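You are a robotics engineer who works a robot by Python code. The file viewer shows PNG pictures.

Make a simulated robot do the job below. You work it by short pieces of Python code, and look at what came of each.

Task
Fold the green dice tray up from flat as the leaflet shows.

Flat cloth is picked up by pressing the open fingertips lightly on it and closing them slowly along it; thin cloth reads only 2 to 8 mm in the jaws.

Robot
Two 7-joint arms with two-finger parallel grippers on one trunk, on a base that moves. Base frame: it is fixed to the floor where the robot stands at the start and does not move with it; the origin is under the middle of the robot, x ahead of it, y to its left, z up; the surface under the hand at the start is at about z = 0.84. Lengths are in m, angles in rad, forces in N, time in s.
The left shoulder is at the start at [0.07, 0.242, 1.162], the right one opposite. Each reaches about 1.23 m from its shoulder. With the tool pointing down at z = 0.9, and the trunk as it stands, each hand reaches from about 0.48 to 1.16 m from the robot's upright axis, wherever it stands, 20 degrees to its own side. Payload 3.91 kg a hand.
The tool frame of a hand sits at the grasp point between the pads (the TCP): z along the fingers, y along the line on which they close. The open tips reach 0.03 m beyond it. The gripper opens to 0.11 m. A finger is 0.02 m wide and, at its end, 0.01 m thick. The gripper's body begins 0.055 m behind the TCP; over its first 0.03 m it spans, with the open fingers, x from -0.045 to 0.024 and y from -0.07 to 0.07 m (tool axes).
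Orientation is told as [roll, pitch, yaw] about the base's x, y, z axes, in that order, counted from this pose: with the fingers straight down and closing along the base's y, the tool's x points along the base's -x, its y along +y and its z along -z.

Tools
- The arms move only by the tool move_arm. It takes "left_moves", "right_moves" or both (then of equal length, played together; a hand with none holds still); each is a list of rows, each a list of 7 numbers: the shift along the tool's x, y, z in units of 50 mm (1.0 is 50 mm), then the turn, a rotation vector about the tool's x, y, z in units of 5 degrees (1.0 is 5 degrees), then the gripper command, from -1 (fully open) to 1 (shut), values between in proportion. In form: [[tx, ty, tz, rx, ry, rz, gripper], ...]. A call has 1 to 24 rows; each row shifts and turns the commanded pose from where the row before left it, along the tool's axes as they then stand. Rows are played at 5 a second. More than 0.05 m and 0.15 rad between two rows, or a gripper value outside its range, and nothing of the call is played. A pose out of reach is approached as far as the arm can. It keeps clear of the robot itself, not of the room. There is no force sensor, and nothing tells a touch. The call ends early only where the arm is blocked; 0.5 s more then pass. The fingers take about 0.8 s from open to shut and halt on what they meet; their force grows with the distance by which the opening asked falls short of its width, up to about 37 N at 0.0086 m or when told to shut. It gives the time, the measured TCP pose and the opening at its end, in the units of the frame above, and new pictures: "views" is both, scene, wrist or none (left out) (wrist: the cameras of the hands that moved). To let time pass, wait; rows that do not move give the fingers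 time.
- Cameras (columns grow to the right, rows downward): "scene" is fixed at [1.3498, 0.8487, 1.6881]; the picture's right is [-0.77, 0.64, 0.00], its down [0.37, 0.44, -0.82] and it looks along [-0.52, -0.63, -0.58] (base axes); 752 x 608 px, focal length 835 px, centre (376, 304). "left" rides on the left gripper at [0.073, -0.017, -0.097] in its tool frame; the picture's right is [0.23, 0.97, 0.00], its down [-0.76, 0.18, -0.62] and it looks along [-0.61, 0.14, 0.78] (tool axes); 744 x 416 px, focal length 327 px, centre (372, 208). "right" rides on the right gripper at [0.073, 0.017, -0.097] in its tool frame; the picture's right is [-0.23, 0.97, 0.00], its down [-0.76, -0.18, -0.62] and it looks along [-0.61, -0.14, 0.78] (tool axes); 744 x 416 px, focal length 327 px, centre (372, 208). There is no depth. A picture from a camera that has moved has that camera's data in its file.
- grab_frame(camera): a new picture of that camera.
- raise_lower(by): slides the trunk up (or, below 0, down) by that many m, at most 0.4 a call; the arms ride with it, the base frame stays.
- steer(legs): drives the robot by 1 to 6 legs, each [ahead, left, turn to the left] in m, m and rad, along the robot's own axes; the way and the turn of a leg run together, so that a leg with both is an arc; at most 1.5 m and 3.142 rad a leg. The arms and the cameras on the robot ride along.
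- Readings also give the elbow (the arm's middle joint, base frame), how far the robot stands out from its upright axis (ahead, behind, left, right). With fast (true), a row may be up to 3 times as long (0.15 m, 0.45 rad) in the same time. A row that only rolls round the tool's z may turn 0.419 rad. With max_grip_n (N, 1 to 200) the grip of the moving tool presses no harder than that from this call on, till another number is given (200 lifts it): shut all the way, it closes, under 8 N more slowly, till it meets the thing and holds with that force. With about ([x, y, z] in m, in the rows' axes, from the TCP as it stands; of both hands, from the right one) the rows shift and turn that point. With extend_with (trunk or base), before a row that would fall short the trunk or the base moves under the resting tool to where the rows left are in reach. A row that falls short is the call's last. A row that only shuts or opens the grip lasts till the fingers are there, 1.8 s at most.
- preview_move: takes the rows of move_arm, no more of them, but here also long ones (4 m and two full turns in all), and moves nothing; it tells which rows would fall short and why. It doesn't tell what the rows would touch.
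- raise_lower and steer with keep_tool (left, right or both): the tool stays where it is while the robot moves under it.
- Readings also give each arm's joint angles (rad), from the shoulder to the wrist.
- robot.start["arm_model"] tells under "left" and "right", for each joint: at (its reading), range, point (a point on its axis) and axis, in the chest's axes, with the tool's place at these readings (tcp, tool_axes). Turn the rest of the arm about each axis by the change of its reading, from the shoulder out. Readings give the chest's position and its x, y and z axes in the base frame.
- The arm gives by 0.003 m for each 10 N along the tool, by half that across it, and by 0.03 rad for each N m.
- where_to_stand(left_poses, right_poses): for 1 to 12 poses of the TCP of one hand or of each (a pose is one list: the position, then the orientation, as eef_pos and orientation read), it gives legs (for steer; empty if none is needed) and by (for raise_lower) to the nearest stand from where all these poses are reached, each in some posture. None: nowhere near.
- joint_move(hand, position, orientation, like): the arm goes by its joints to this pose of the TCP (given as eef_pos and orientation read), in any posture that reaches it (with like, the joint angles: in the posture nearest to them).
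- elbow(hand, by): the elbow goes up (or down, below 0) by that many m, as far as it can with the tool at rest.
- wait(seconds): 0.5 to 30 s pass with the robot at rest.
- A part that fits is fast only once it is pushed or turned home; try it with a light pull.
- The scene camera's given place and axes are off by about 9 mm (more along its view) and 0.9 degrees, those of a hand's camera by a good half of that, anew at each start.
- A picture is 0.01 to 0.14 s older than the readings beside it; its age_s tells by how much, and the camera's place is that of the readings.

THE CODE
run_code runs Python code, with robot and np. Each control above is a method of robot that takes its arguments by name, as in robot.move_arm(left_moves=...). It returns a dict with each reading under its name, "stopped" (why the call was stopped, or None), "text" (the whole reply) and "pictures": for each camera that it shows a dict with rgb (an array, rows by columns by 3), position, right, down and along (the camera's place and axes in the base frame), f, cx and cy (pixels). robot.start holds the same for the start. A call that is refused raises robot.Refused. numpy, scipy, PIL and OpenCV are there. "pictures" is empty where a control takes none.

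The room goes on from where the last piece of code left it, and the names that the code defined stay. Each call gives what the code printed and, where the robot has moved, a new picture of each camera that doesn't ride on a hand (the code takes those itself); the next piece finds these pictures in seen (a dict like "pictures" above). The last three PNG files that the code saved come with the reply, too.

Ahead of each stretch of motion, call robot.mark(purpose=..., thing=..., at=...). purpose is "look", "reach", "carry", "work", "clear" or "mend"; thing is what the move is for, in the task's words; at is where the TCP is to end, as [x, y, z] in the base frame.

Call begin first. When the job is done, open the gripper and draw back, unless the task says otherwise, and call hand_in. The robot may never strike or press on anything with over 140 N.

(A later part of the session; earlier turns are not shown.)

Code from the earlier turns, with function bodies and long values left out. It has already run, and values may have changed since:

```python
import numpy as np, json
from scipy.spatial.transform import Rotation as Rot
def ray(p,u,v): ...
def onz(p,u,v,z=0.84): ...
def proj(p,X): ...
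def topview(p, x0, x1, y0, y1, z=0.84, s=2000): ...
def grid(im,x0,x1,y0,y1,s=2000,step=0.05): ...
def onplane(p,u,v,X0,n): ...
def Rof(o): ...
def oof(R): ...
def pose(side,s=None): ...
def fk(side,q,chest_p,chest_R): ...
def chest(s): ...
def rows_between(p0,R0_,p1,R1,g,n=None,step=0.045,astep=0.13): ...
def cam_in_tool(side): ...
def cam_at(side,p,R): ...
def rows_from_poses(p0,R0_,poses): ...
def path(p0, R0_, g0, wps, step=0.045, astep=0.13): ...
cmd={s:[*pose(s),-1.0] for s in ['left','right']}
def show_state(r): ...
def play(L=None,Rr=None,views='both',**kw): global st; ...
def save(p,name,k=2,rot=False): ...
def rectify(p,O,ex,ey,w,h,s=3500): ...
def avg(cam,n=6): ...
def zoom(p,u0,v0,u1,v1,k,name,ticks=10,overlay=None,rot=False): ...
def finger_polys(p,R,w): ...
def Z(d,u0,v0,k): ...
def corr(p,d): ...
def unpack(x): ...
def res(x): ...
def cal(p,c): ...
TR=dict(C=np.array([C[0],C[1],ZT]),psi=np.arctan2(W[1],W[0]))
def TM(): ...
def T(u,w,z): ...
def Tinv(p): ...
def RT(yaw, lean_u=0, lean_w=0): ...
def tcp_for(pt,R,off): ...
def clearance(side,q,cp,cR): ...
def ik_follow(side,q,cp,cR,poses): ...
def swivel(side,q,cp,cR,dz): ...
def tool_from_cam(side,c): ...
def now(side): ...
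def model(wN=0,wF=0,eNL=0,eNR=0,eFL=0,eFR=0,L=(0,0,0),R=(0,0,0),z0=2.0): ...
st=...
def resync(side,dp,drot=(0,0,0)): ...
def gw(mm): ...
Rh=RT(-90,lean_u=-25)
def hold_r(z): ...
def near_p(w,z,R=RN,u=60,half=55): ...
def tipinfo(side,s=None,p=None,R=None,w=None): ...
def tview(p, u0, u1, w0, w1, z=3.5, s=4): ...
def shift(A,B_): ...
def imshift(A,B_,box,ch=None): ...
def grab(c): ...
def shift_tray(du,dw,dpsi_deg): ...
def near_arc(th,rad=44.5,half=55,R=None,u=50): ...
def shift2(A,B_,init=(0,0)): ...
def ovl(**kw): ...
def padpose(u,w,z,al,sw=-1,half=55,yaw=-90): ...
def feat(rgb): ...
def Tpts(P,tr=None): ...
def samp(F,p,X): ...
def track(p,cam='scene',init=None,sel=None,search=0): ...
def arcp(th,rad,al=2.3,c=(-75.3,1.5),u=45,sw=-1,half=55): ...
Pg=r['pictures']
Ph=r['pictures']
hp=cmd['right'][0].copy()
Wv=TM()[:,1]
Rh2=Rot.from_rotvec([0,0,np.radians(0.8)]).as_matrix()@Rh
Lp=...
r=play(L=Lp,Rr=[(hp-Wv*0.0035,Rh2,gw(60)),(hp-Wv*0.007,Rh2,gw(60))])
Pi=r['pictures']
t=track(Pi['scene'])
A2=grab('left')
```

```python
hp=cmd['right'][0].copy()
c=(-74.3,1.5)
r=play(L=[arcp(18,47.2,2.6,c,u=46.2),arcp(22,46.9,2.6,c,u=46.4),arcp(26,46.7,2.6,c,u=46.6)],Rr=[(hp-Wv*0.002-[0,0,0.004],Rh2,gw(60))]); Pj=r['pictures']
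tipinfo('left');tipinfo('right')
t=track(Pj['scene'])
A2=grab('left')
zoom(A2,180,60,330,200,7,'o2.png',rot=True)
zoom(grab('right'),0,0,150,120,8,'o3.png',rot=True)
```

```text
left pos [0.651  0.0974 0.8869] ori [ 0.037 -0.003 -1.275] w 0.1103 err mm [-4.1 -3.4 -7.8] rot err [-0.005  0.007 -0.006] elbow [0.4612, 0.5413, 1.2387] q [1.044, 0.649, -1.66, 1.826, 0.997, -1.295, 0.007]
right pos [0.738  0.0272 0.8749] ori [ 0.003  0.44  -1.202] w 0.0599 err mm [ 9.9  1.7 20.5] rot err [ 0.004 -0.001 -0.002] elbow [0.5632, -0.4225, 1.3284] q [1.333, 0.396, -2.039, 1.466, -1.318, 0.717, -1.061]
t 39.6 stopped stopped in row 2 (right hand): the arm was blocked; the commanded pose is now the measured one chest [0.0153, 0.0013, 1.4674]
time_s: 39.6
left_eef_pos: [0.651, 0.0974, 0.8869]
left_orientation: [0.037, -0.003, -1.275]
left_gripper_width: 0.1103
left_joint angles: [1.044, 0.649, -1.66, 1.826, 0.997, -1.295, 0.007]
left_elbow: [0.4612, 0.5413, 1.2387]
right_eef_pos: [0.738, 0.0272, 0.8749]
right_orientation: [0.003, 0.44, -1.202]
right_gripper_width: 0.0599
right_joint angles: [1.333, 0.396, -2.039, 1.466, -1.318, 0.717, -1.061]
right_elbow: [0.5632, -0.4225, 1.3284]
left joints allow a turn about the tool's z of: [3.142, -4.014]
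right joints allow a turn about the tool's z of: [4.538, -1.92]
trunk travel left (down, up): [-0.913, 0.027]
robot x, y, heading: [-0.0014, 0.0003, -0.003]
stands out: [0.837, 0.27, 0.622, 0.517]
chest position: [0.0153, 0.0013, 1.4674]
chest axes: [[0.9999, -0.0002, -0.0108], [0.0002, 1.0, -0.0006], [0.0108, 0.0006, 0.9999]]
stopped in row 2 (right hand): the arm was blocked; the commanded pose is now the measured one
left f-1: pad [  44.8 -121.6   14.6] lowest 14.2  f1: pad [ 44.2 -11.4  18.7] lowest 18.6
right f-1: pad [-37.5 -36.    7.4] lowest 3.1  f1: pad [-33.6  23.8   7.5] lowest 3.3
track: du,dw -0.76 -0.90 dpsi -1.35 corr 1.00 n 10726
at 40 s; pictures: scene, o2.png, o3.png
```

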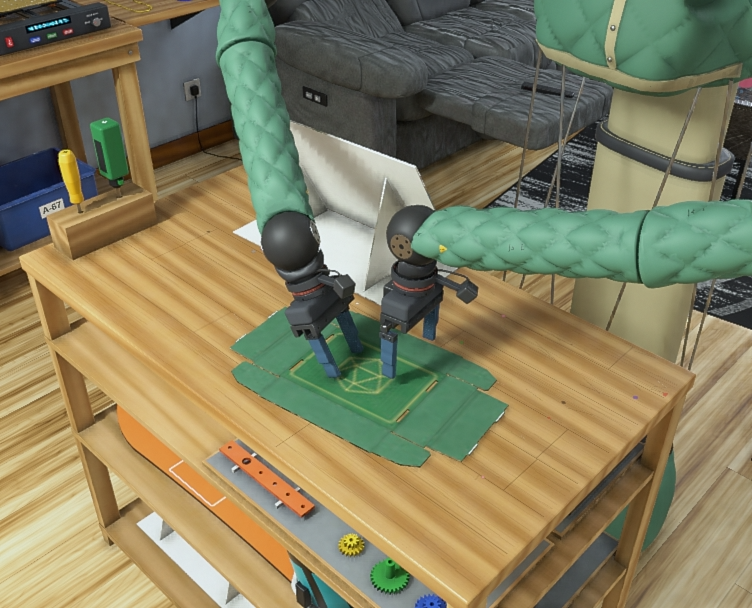

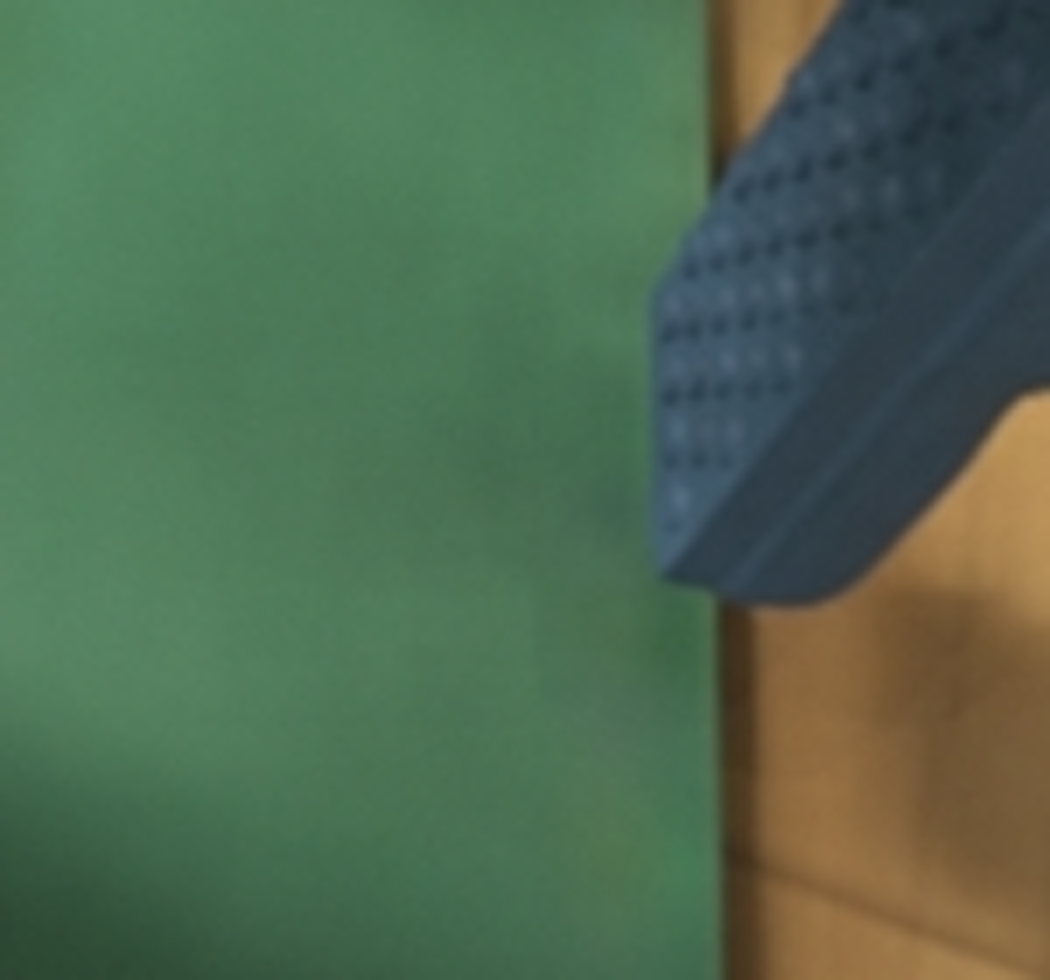

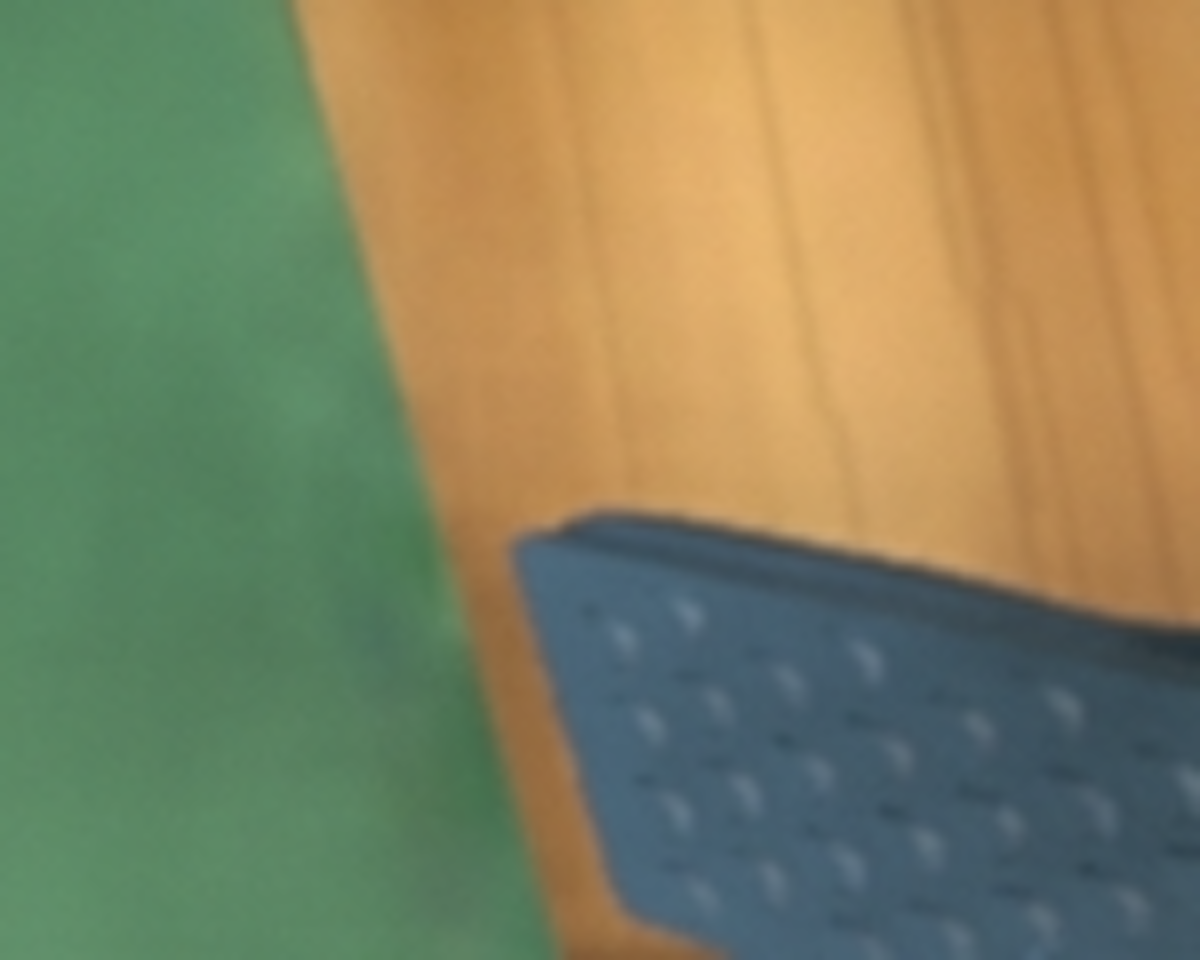

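```python
TR.update(t)
for s in ('left','right'):
    p,R=pose(s); p2,R2=now(s); print(s,(p2-p)*1000)
    cmd[s]=[(p+p2)/2,R,cmd[s][2]]
Wv=TM()[:,1]
hp=cmd['right'][0].copy(); Rh3=cmd['right'][1]
robot.mark(purpose='mend',thing='near long wall of the dice tray',at=padpose(45,-132,3.5,2.6)[0].tolist())
Lp=[padpose(45,-130,11,2.6),padpose(45,-134,4,2.6),padpose(45,-133,-0.5,2.6),padpose(45,-130,-1,2.6),padpose(45,-126.3,-1,2.6),padpose(45,-126.3,1.5,2.6),padpose(45,-126.5,4.5,2.6),padpose(45,-128.5,3.8,2.6),padpose(45,-130.5,3.3,2.6),padpose(45,-132.5,3,2.6)]
r=play(L=Lp,Rr=[(hp-Wv*0.002-[0,0,0.006],Rh3,gw(60)),(hp-Wv*0.0045-[0,0,0.012],Rh3,gw(60))]); Pk=r['pictures']
tipinfo('left');tipinfo('right')
t=track(Pk['scene'])
A2=grab('left')
zoom(A2,180,60,330,200,7,'o2.png',rot=True)
zoom(grab('right'),0,0,150,120,8,'o3.png',rot=True)
```

```text
left [-1.5444  1.5894  1.6179]
right [-0.9847  0.3512 -1.0553]
left pos [0.6388 0.096  0.8764] ori [ 0.042  0.001 -1.29 ] w 0.1103 err mm [-1.1  0.5  0.6] rot err [0.    0.004 0.003] elbow [0.4563, 0.5353, 1.2296] q [1.026, 0.644, -1.669, 1.824, 0.969, -1.29, 0.003]
right pos [0.7361 0.027  0.8736] ori [ 0.005  0.451 -1.2  ] w 0.0597 err mm [ 2.9  0.9 11.2] rot err [0.011 0.002 0.001] elbow [0.5611, -0.4233, 1.3247] q [1.321, 0.4, -2.028, 1.457, -1.307, 0.719, -1.08]
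t 42.0 stopped None chest [0.0137, 0.0016, 1.4676]
left f-1: pad [  45.6 -133.7    3.8] lowest 3.4  f1: pad [ 45.9 -23.5   8.4] lowest 8.4
right f-1: pad [-37.  -36.    6.2] lowest 1.8  f1: pad [-31.6  23.4   6.4] lowest 2.1
track: du,dw 0.55 -0.29 dpsi -0.02 corr 1.00 n 10736
at 42 s; pictures: scene, o2.png, o3.png
```

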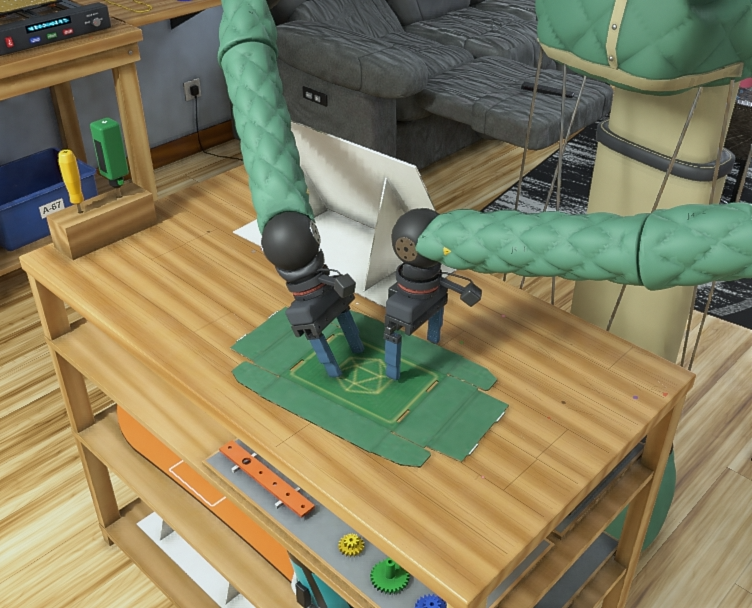

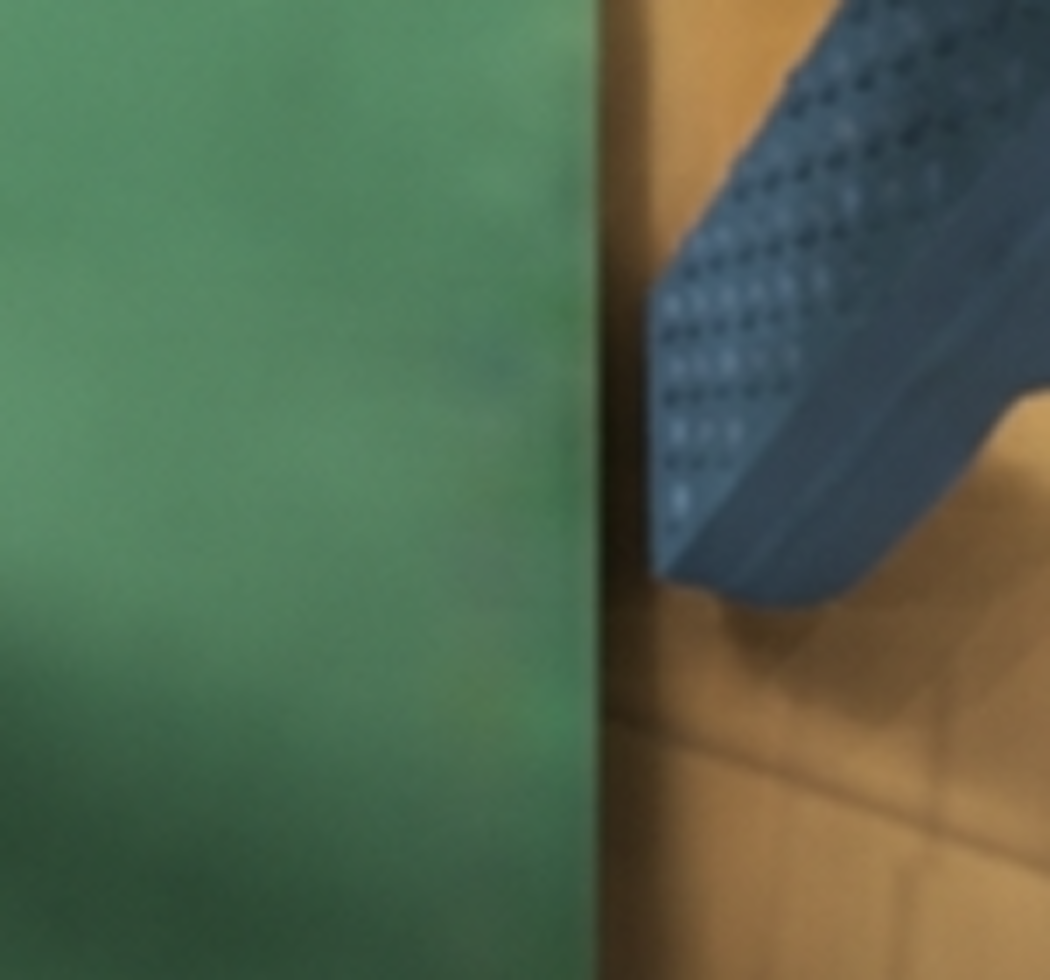

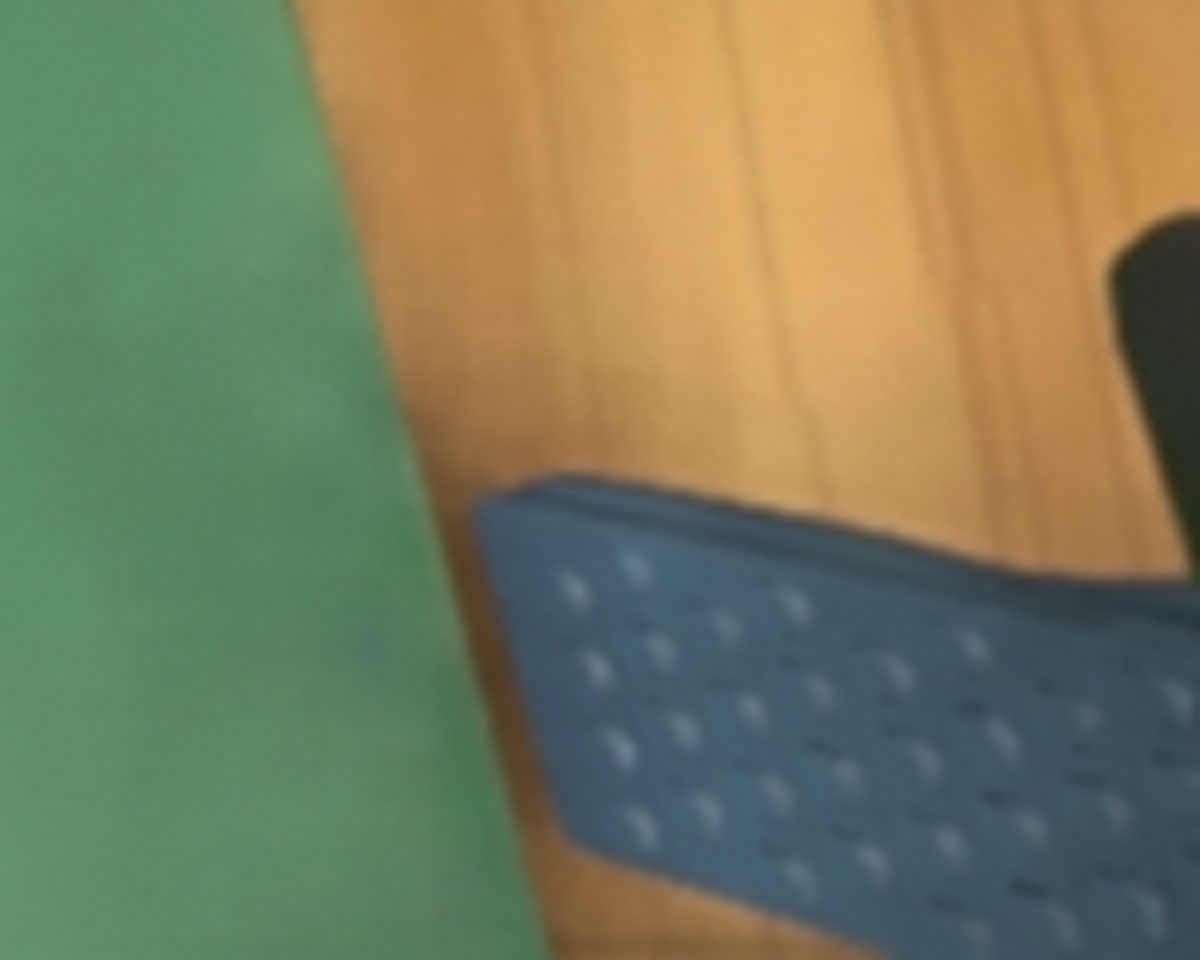

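```python
TR.update(t)
Lp=[padpose(45,-133,0,2.6),padpose(45,-132.5,-2.5,2.6),padpose(45,-131,-2.5,2.6),padpose(45,-127.5,-2.2,2.6),padpose(45,-124.8,-1.5,2.6)]
r=play(L=Lp); Pl=r['pictures']
tipinfo('left');tipinfo('right')
t=track(Pl['scene'])
A2=grab('left')
zoom(A2,180,60,330,200,7,'o2.png',rot=True)
zoom(grab('right'),0,0,150,120,8,'o3.png',rot=True)
```

```text
left pos [0.6425 0.0969 0.8719] ori [ 0.03   0.003 -1.295] w 0.1103 err mm [-4.4 -1.2  0.6] rot err [-0.001  0.016 -0.002] elbow [0.4567, 0.5359, 1.2283] q [1.023, 0.641, -1.665, 1.805, 0.984, -1.283, -0.017]
right pos [0.736  0.027  0.8736] ori [ 0.005  0.451 -1.2  ] w 0.0597 err mm [ 2.8  0.9 11.2] rot err [0.011 0.002 0.001] elbow [0.5611, -0.4233, 1.3247] q [1.321, 0.398, -2.028, 1.456, -1.306, 0.719, -1.082]
t 43.2 stopped None chest [0.0115, 0.0008, 1.4665]
left f-1: pad [  45.2 -130.    -0. ] lowest -0.4  f1: pad [ 45.  -19.7   3.3] lowest 3.2
right f-1: pad [-37.5 -35.8   6.2] lowest 1.8  f1: pad [-32.1  23.7   6.4] lowest 2.1
track: du,dw -0.01 -0.02 dpsi -0.02 corr 1.00 n 10562
at 43 s; pictures: scene, o2.png, o3.png
```

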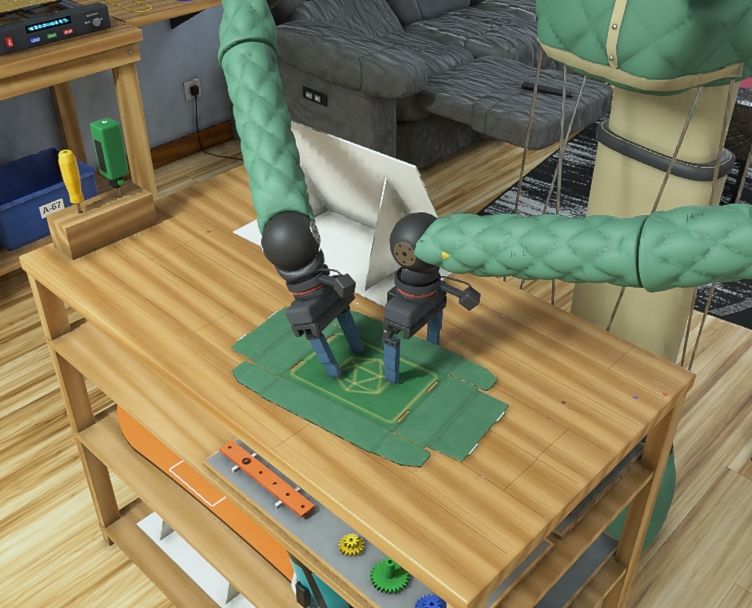

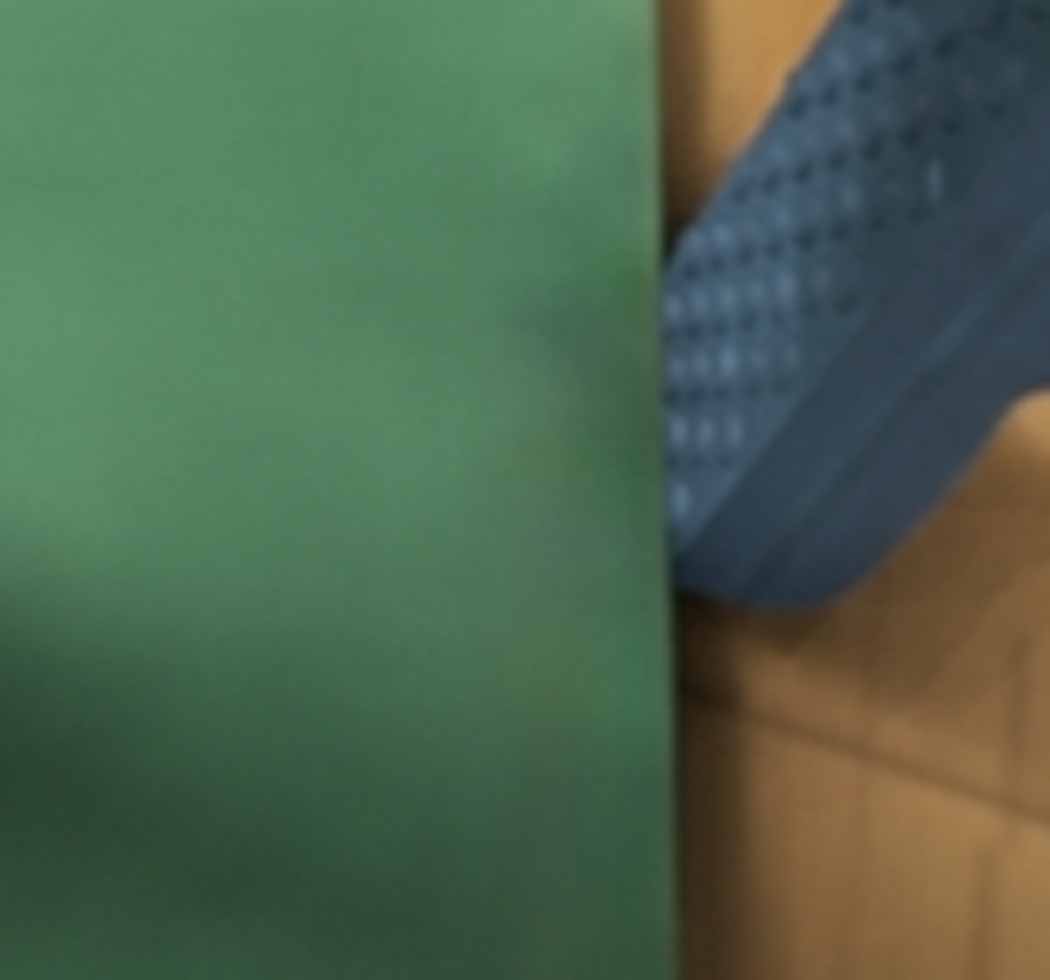

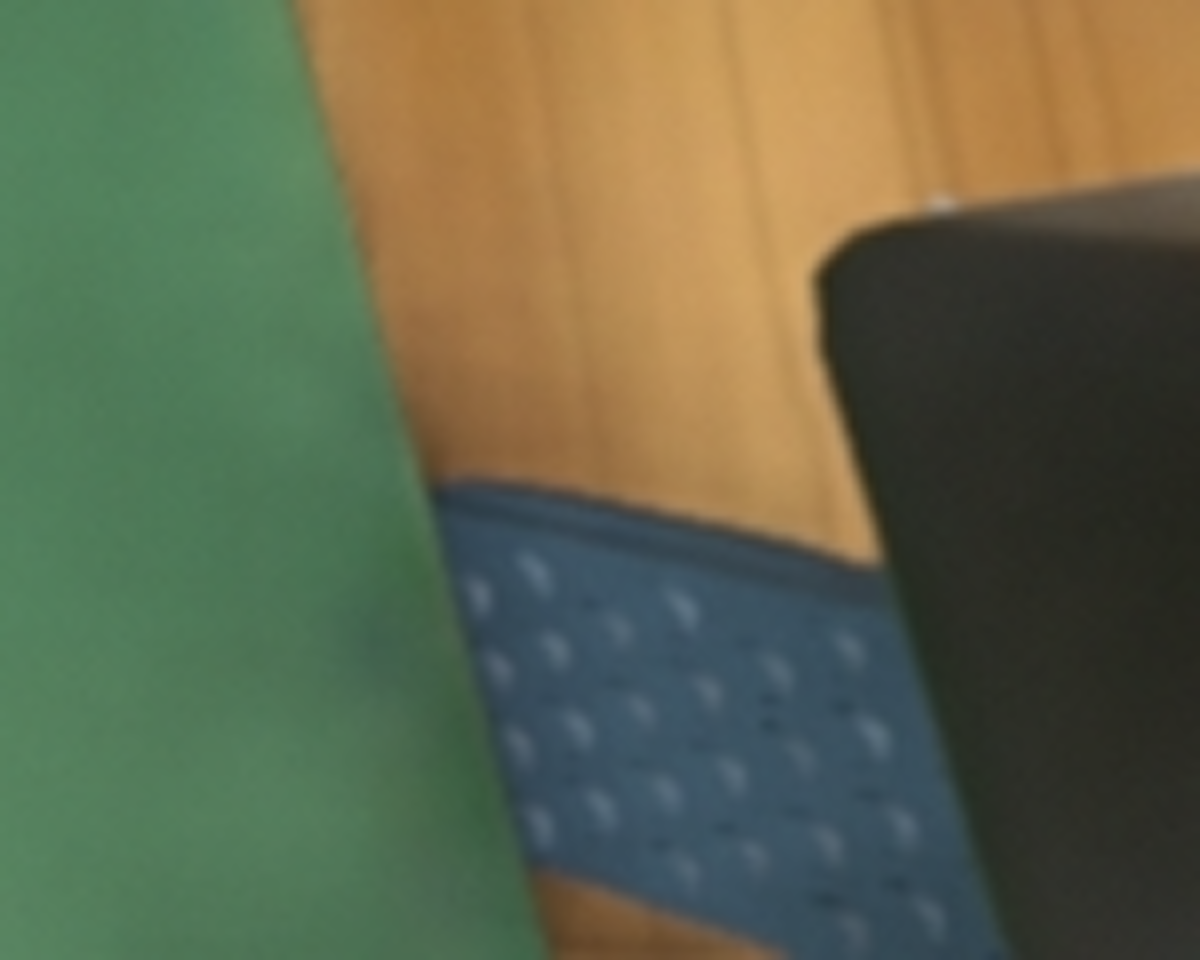

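```python
Lp=[padpose(45,w,z,al) for w,z,al in [(-125,2,3),(-124.8,5.5,6),(-124,10,11),(-122.5,14.5,16),(-120.3,18.5,21),(-116.5,22,25),(-111,24,27),(-103,25,25)]]
Q=ik_follow('left',st['left_joint angles'],*chest(st),Lp); print(np.min([clearance('left',q,*chest(st)) for q in Q],0))
robot.mark(purpose='work',thing='near long wall of the dice tray',at=Lp[-1][0].tolist())
r=play(L=Lp); Pm=r['pictures']
tipinfo('left');tipinfo('right')
t=track(Pm['scene'])
zoom(Pm['left'],100,0,644,330,2.8,'o2.png',rot=True)
zoom(cal(Pm['scene'],'scene'),220,260,530,475,4,'o.png')
```

```text
[0.4855 0.0545 0.0495]
left pos [0.6502 0.098  0.9152] ori [ 0.419  0.005 -1.298] w 0.1103 err mm [-1.9 -1.6 -0.5] rot err [ 0.     0.018 -0.005] elbow [0.4609, 0.5439, 1.2409] q [1.061, 0.654, -1.735, 1.958, 0.567, -1.384, 0.213]
right pos [0.7371 0.0274 0.8738] ori [ 0.005  0.452 -1.206] w 0.0589 err mm [ 3.9  1.3 11.4] rot err [ 0.012  0.003 -0.005] elbow [0.5613, -0.4209, 1.3288] q [1.323, 0.4, -2.028, 1.457, -1.307, 0.717, -1.075]
t 45.2 stopped None chest [0.0119, 0.0011, 1.4662]
left f-1: pad [  44.4 -106.2   25.1] lowest 20.9  f1: pad [43.7 -5.5 69.9] lowest 69.9
right f-1: pad [-37.2 -34.2   6.4] lowest 2.0  f1: pad [-32.2  24.5   6.6] lowest 2.3
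track: du,dw -0.83 2.34 dpsi -1.10 corr 1.00 n 11570
at 45 s; pictures: scene, o2.png, o.png
```

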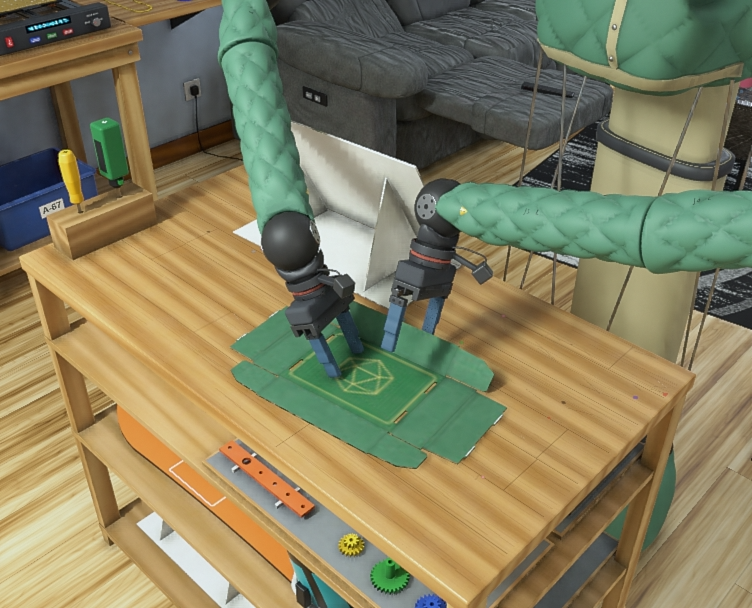

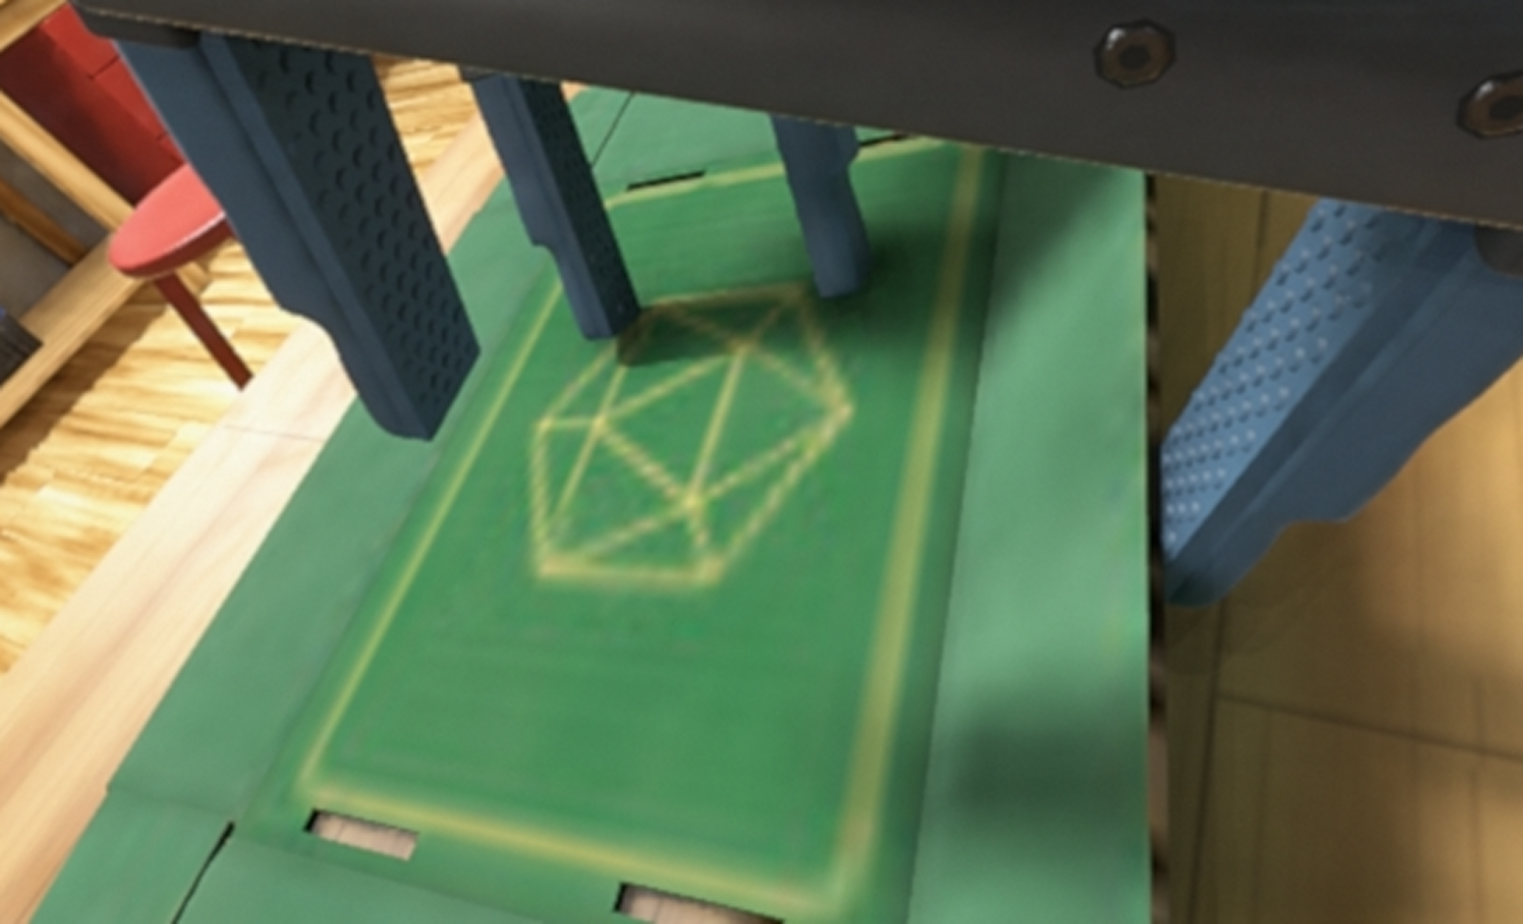

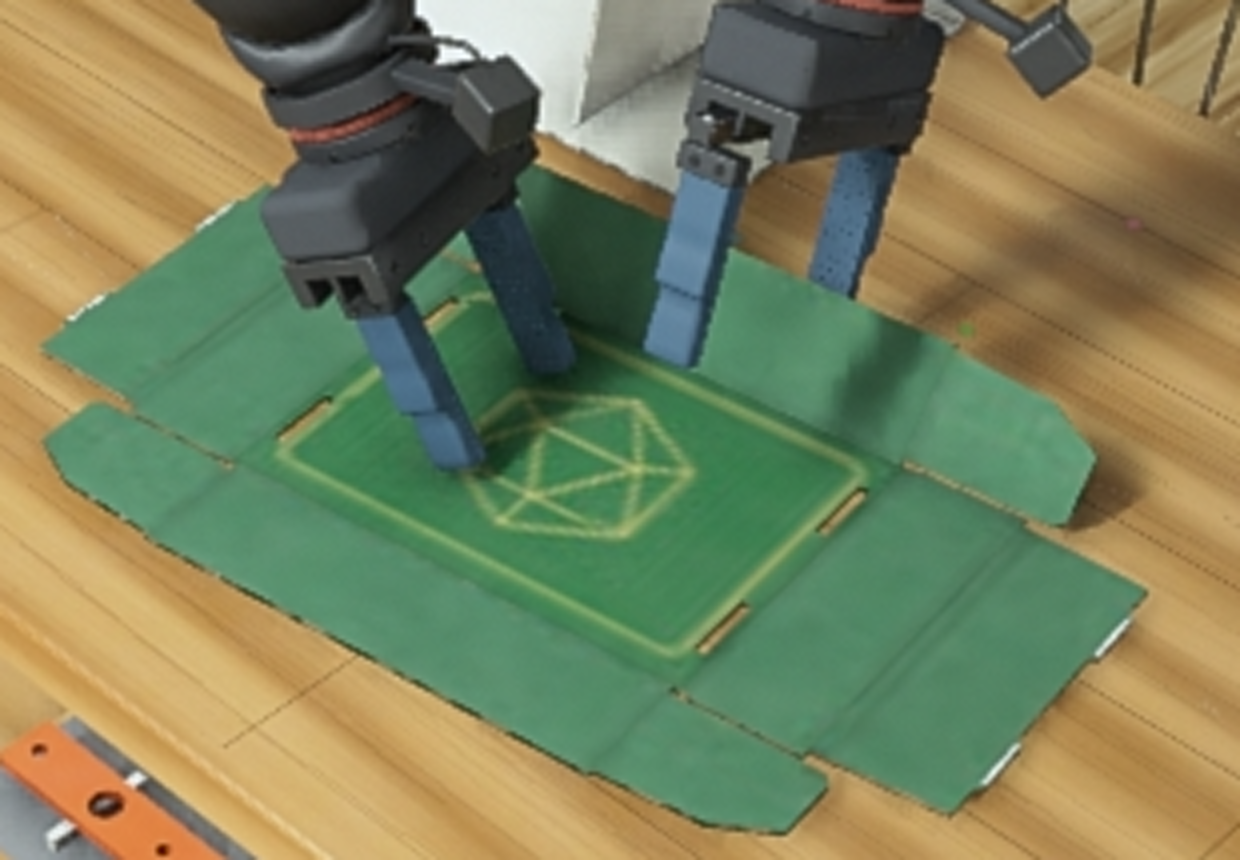

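```python
from scipy.spatial import cKDTree
def boxpts(lo,hi,s=6):
    g=[np.linspace(l,h,max(2,int(np.ceil((h-l)/s))+1)) for l,h in zip(lo,hi)]
    return np.stack(np.meshgrid(*g,indexing='ij'),-1).reshape(-1,3)
def hand_pts(side,p,R,g,parts=False):
    w=(1-g)*55/2
    P={}
    for sg in (1,-1):
        f=np.r_[boxpts((-10,w,8),(10,w+10,30),3),boxpts((-10,w,-55),(10,w+15,8),3)]; f[:,1]*=sg; P['f%d'%sg]=f
    P['body']=np.r_[boxpts((-24,-60,-105),(24,60,-55)),boxpts((-12,-w-16,-72),(12,w+16,-55)),boxpts((-45,-22,-95),(-24,22,-55))]
    b=boxpts((-55,-55,-245),(55,55,-105)); P['wrist']=b[((np.hypot(b[:,0],b[:,1])<42)&(b[:,2]>-170))|(np.linalg.norm(b-[0,0,-190],axis=1)<54)]
    cy=-19 if side=='left' else 19
    b=boxpts((60,cy-22,-131),(104,cy+22,-87),4); P['cam']=np.r_[b[np.linalg.norm(b-[82,cy,-109],axis=1)<22],np.linspace((40,0,-128),(82,cy,-112),8)]
    P={k:p+v@R.T/1000 for k,v in P.items()}
    return P if parts else np.concatenate(list(P.values()))
def hand_gap(L,Rr):
    return cKDTree(hand_pts('left',*L)).query(hand_pts('right',*Rr))[0].min()*1000
TR.update(t)
def padpose(u,w,z,al,sw=-1,half=55,yaw=-90,lu=0):
    R=RT(yaw,lean_u=lu,lean_w=sw*al); return (tcp_for(T(u,w,z),R,[0,sw*half,30]),R,gw(2*half))
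print(Tinv(cmd['left'][0]+cmd['left'][1]@np.array([0,-55,30])/1000))
Lp=[padpose(u,w,z,al,lu=lu) for u,w,z,al,lu in [(45,-100,31,20,2),(46,-92,37,14,5),(47,-83,41,8,8),(48,-74,41,3,10),(49,-66,39,0,11),(50,-60,37,0,12)]]
Rnow=(*pose('right'),gw(60))
print([round(hand_gap(x,Rnow)) for x in Lp])
robot.mark(purpose='work',thing='near long wall of the dice tray',at=Lp[-1][0].tolist())
if min(hand_gap(x,Rnow) for x in Lp)>12:
    r=play(L=Lp); Pn=r['pictures']
    tipinfo('left');tipinfo('right')
    t=track(Pn['scene'],sel=lambda P:P[:,1]>-30)
    zoom(cal(Pn['left'],'left'),100,0,644,330,2.8,'o2.png',rot=True,overlay=ovl(wN=112,z0=2))
    zoom(cal(Pn['scene'],'scene'),220,260,530,475,4,'o.png',overlay=ovl(wN=112,z0=2))
```

```text
[  43.805 -106.202   25.   ]
[36, 31, 29, 23, 26, 29]
left pos [0.7107 0.1256 0.9079] ori [-0.014 -0.211 -1.304] w 0.1103 err mm [-0.3 -1.7  1.3] rot err [-0.005  0.013  0.005] elbow [0.446, 0.5683, 1.2585] q [1.065, 0.717, -1.606, 1.742, 1.173, -1.079, -0.232]
right pos [0.7371 0.0274 0.8738] ori [ 0.005  0.452 -1.206] w 0.0589 err mm [ 3.9  1.3 11.4] rot err [ 0.012  0.003 -0.005] elbow [0.5613, -0.4209, 1.3288] q [1.323, 0.4, -2.03, 1.459, -1.311, 0.716, -1.072]
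t 46.8 stopped None chest [0.0119, 0.0014, 1.4667]
left f-1: pad [ 48.1 -61.2  39. ] lowest 36.9  f1: pad [48.7 49.1 37.5] lowest 35.3
right f-1: pad [-37.  -35.8   6.4] lowest 2.0  f1: pad [-30.9  22.8   6.6] lowest 2.3
track: du,dw 0.01 0.01 dpsi -0.03 corr 1.00 n 7388
at 47 s; pictures: scene, o2.png, o.png
```

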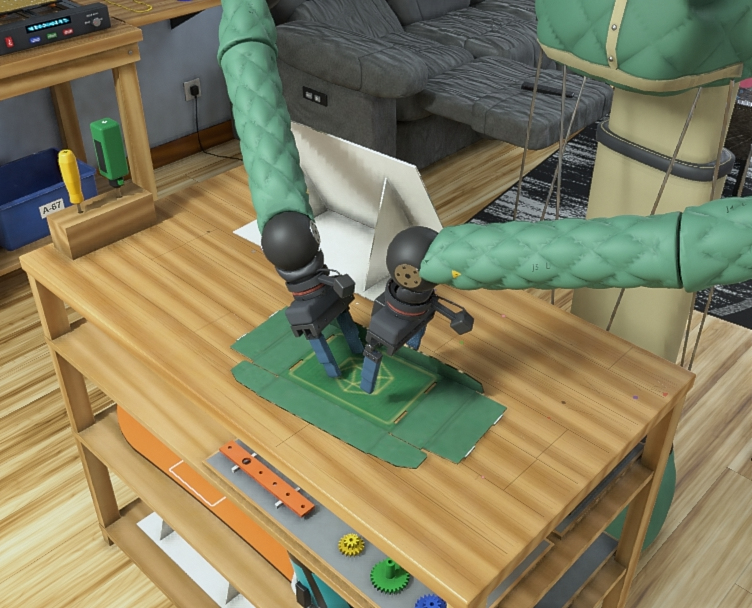

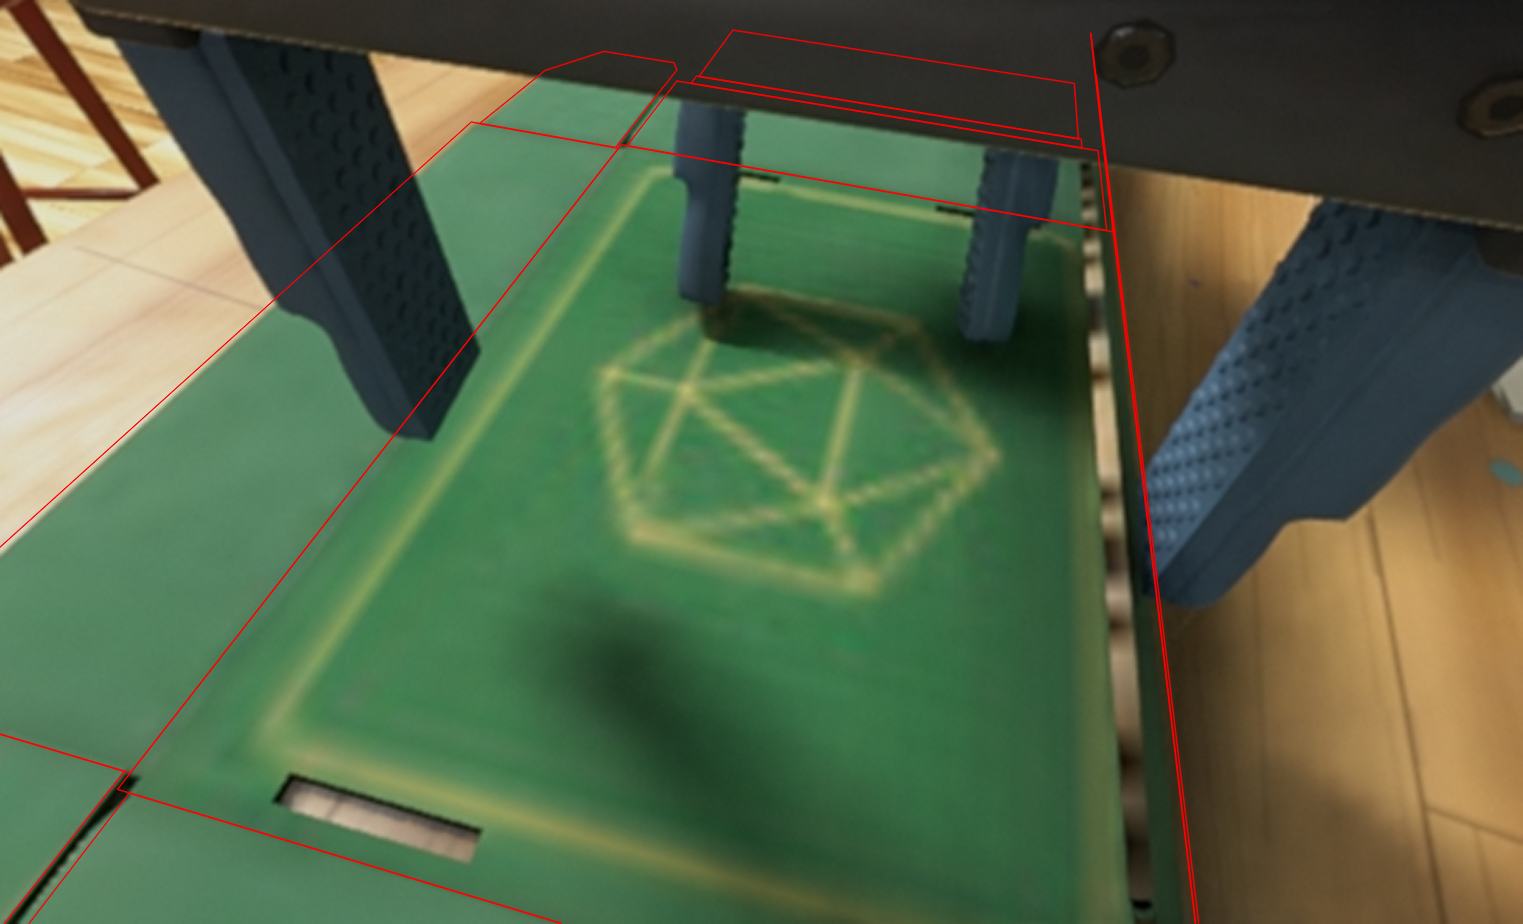

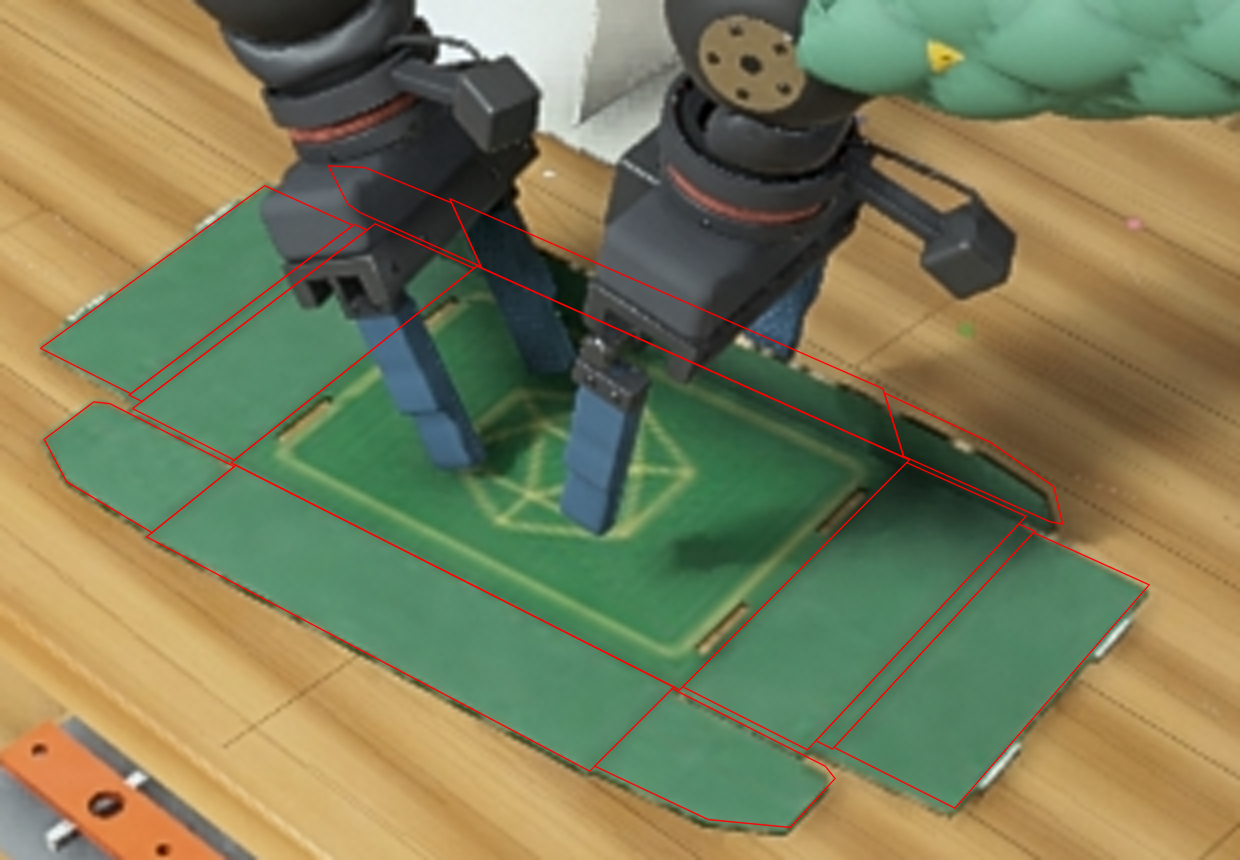

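```python
Lp=[padpose(u,w,z,al,lu=lu) for u,w,z,al,lu in [(50,-70,40,0,12),(50,-82,43,0,12),(50,-94,44,0,12)]]
robot.mark(purpose='clear',thing='near long wall of the dice tray',at=Lp[-1][0].tolist())
r=play(L=Lp); Po=r['pictures']
tipinfo('left')
zoom(cal(Po['left'],'left'),100,0,644,330,2.8,'o2.png',rot=True,overlay=ovl(wN=90,z0=2))
zoom(cal(Po['scene'],'scene'),220,260,530,475,4,'o.png',overlay=ovl(wN=90,z0=2))
```

```text
left pos [0.6781 0.1179 0.9145] ori [-0.003 -0.209 -1.311] w 0.1103 err mm [-0.  -0.7  0.9] rot err [-0.     0.003  0.001] elbow [0.4406, 0.5809, 1.2591] q [1.059, 0.737, -1.621, 1.822, 1.121, -1.089, -0.159]
right pos [0.7371 0.0274 0.8738] ori [ 0.005  0.452 -1.206] w 0.0589 err mm [ 3.9  1.3 11.4] rot err [ 0.012  0.003 -0.005] elbow [0.5616, -0.4222, 1.3285] q [1.323, 0.4, -2.032, 1.459, -1.311, 0.714, -1.073]
t 47.8 stopped None chest [0.0133, 0.0016, 1.4678]
left f-1: pad [ 49.3 -94.4  45. ] lowest 42.9  f1: pad [49.4 15.9 44.7] lowest 42.6
at 48 s; pictures: scene, o2.png, o.png
```

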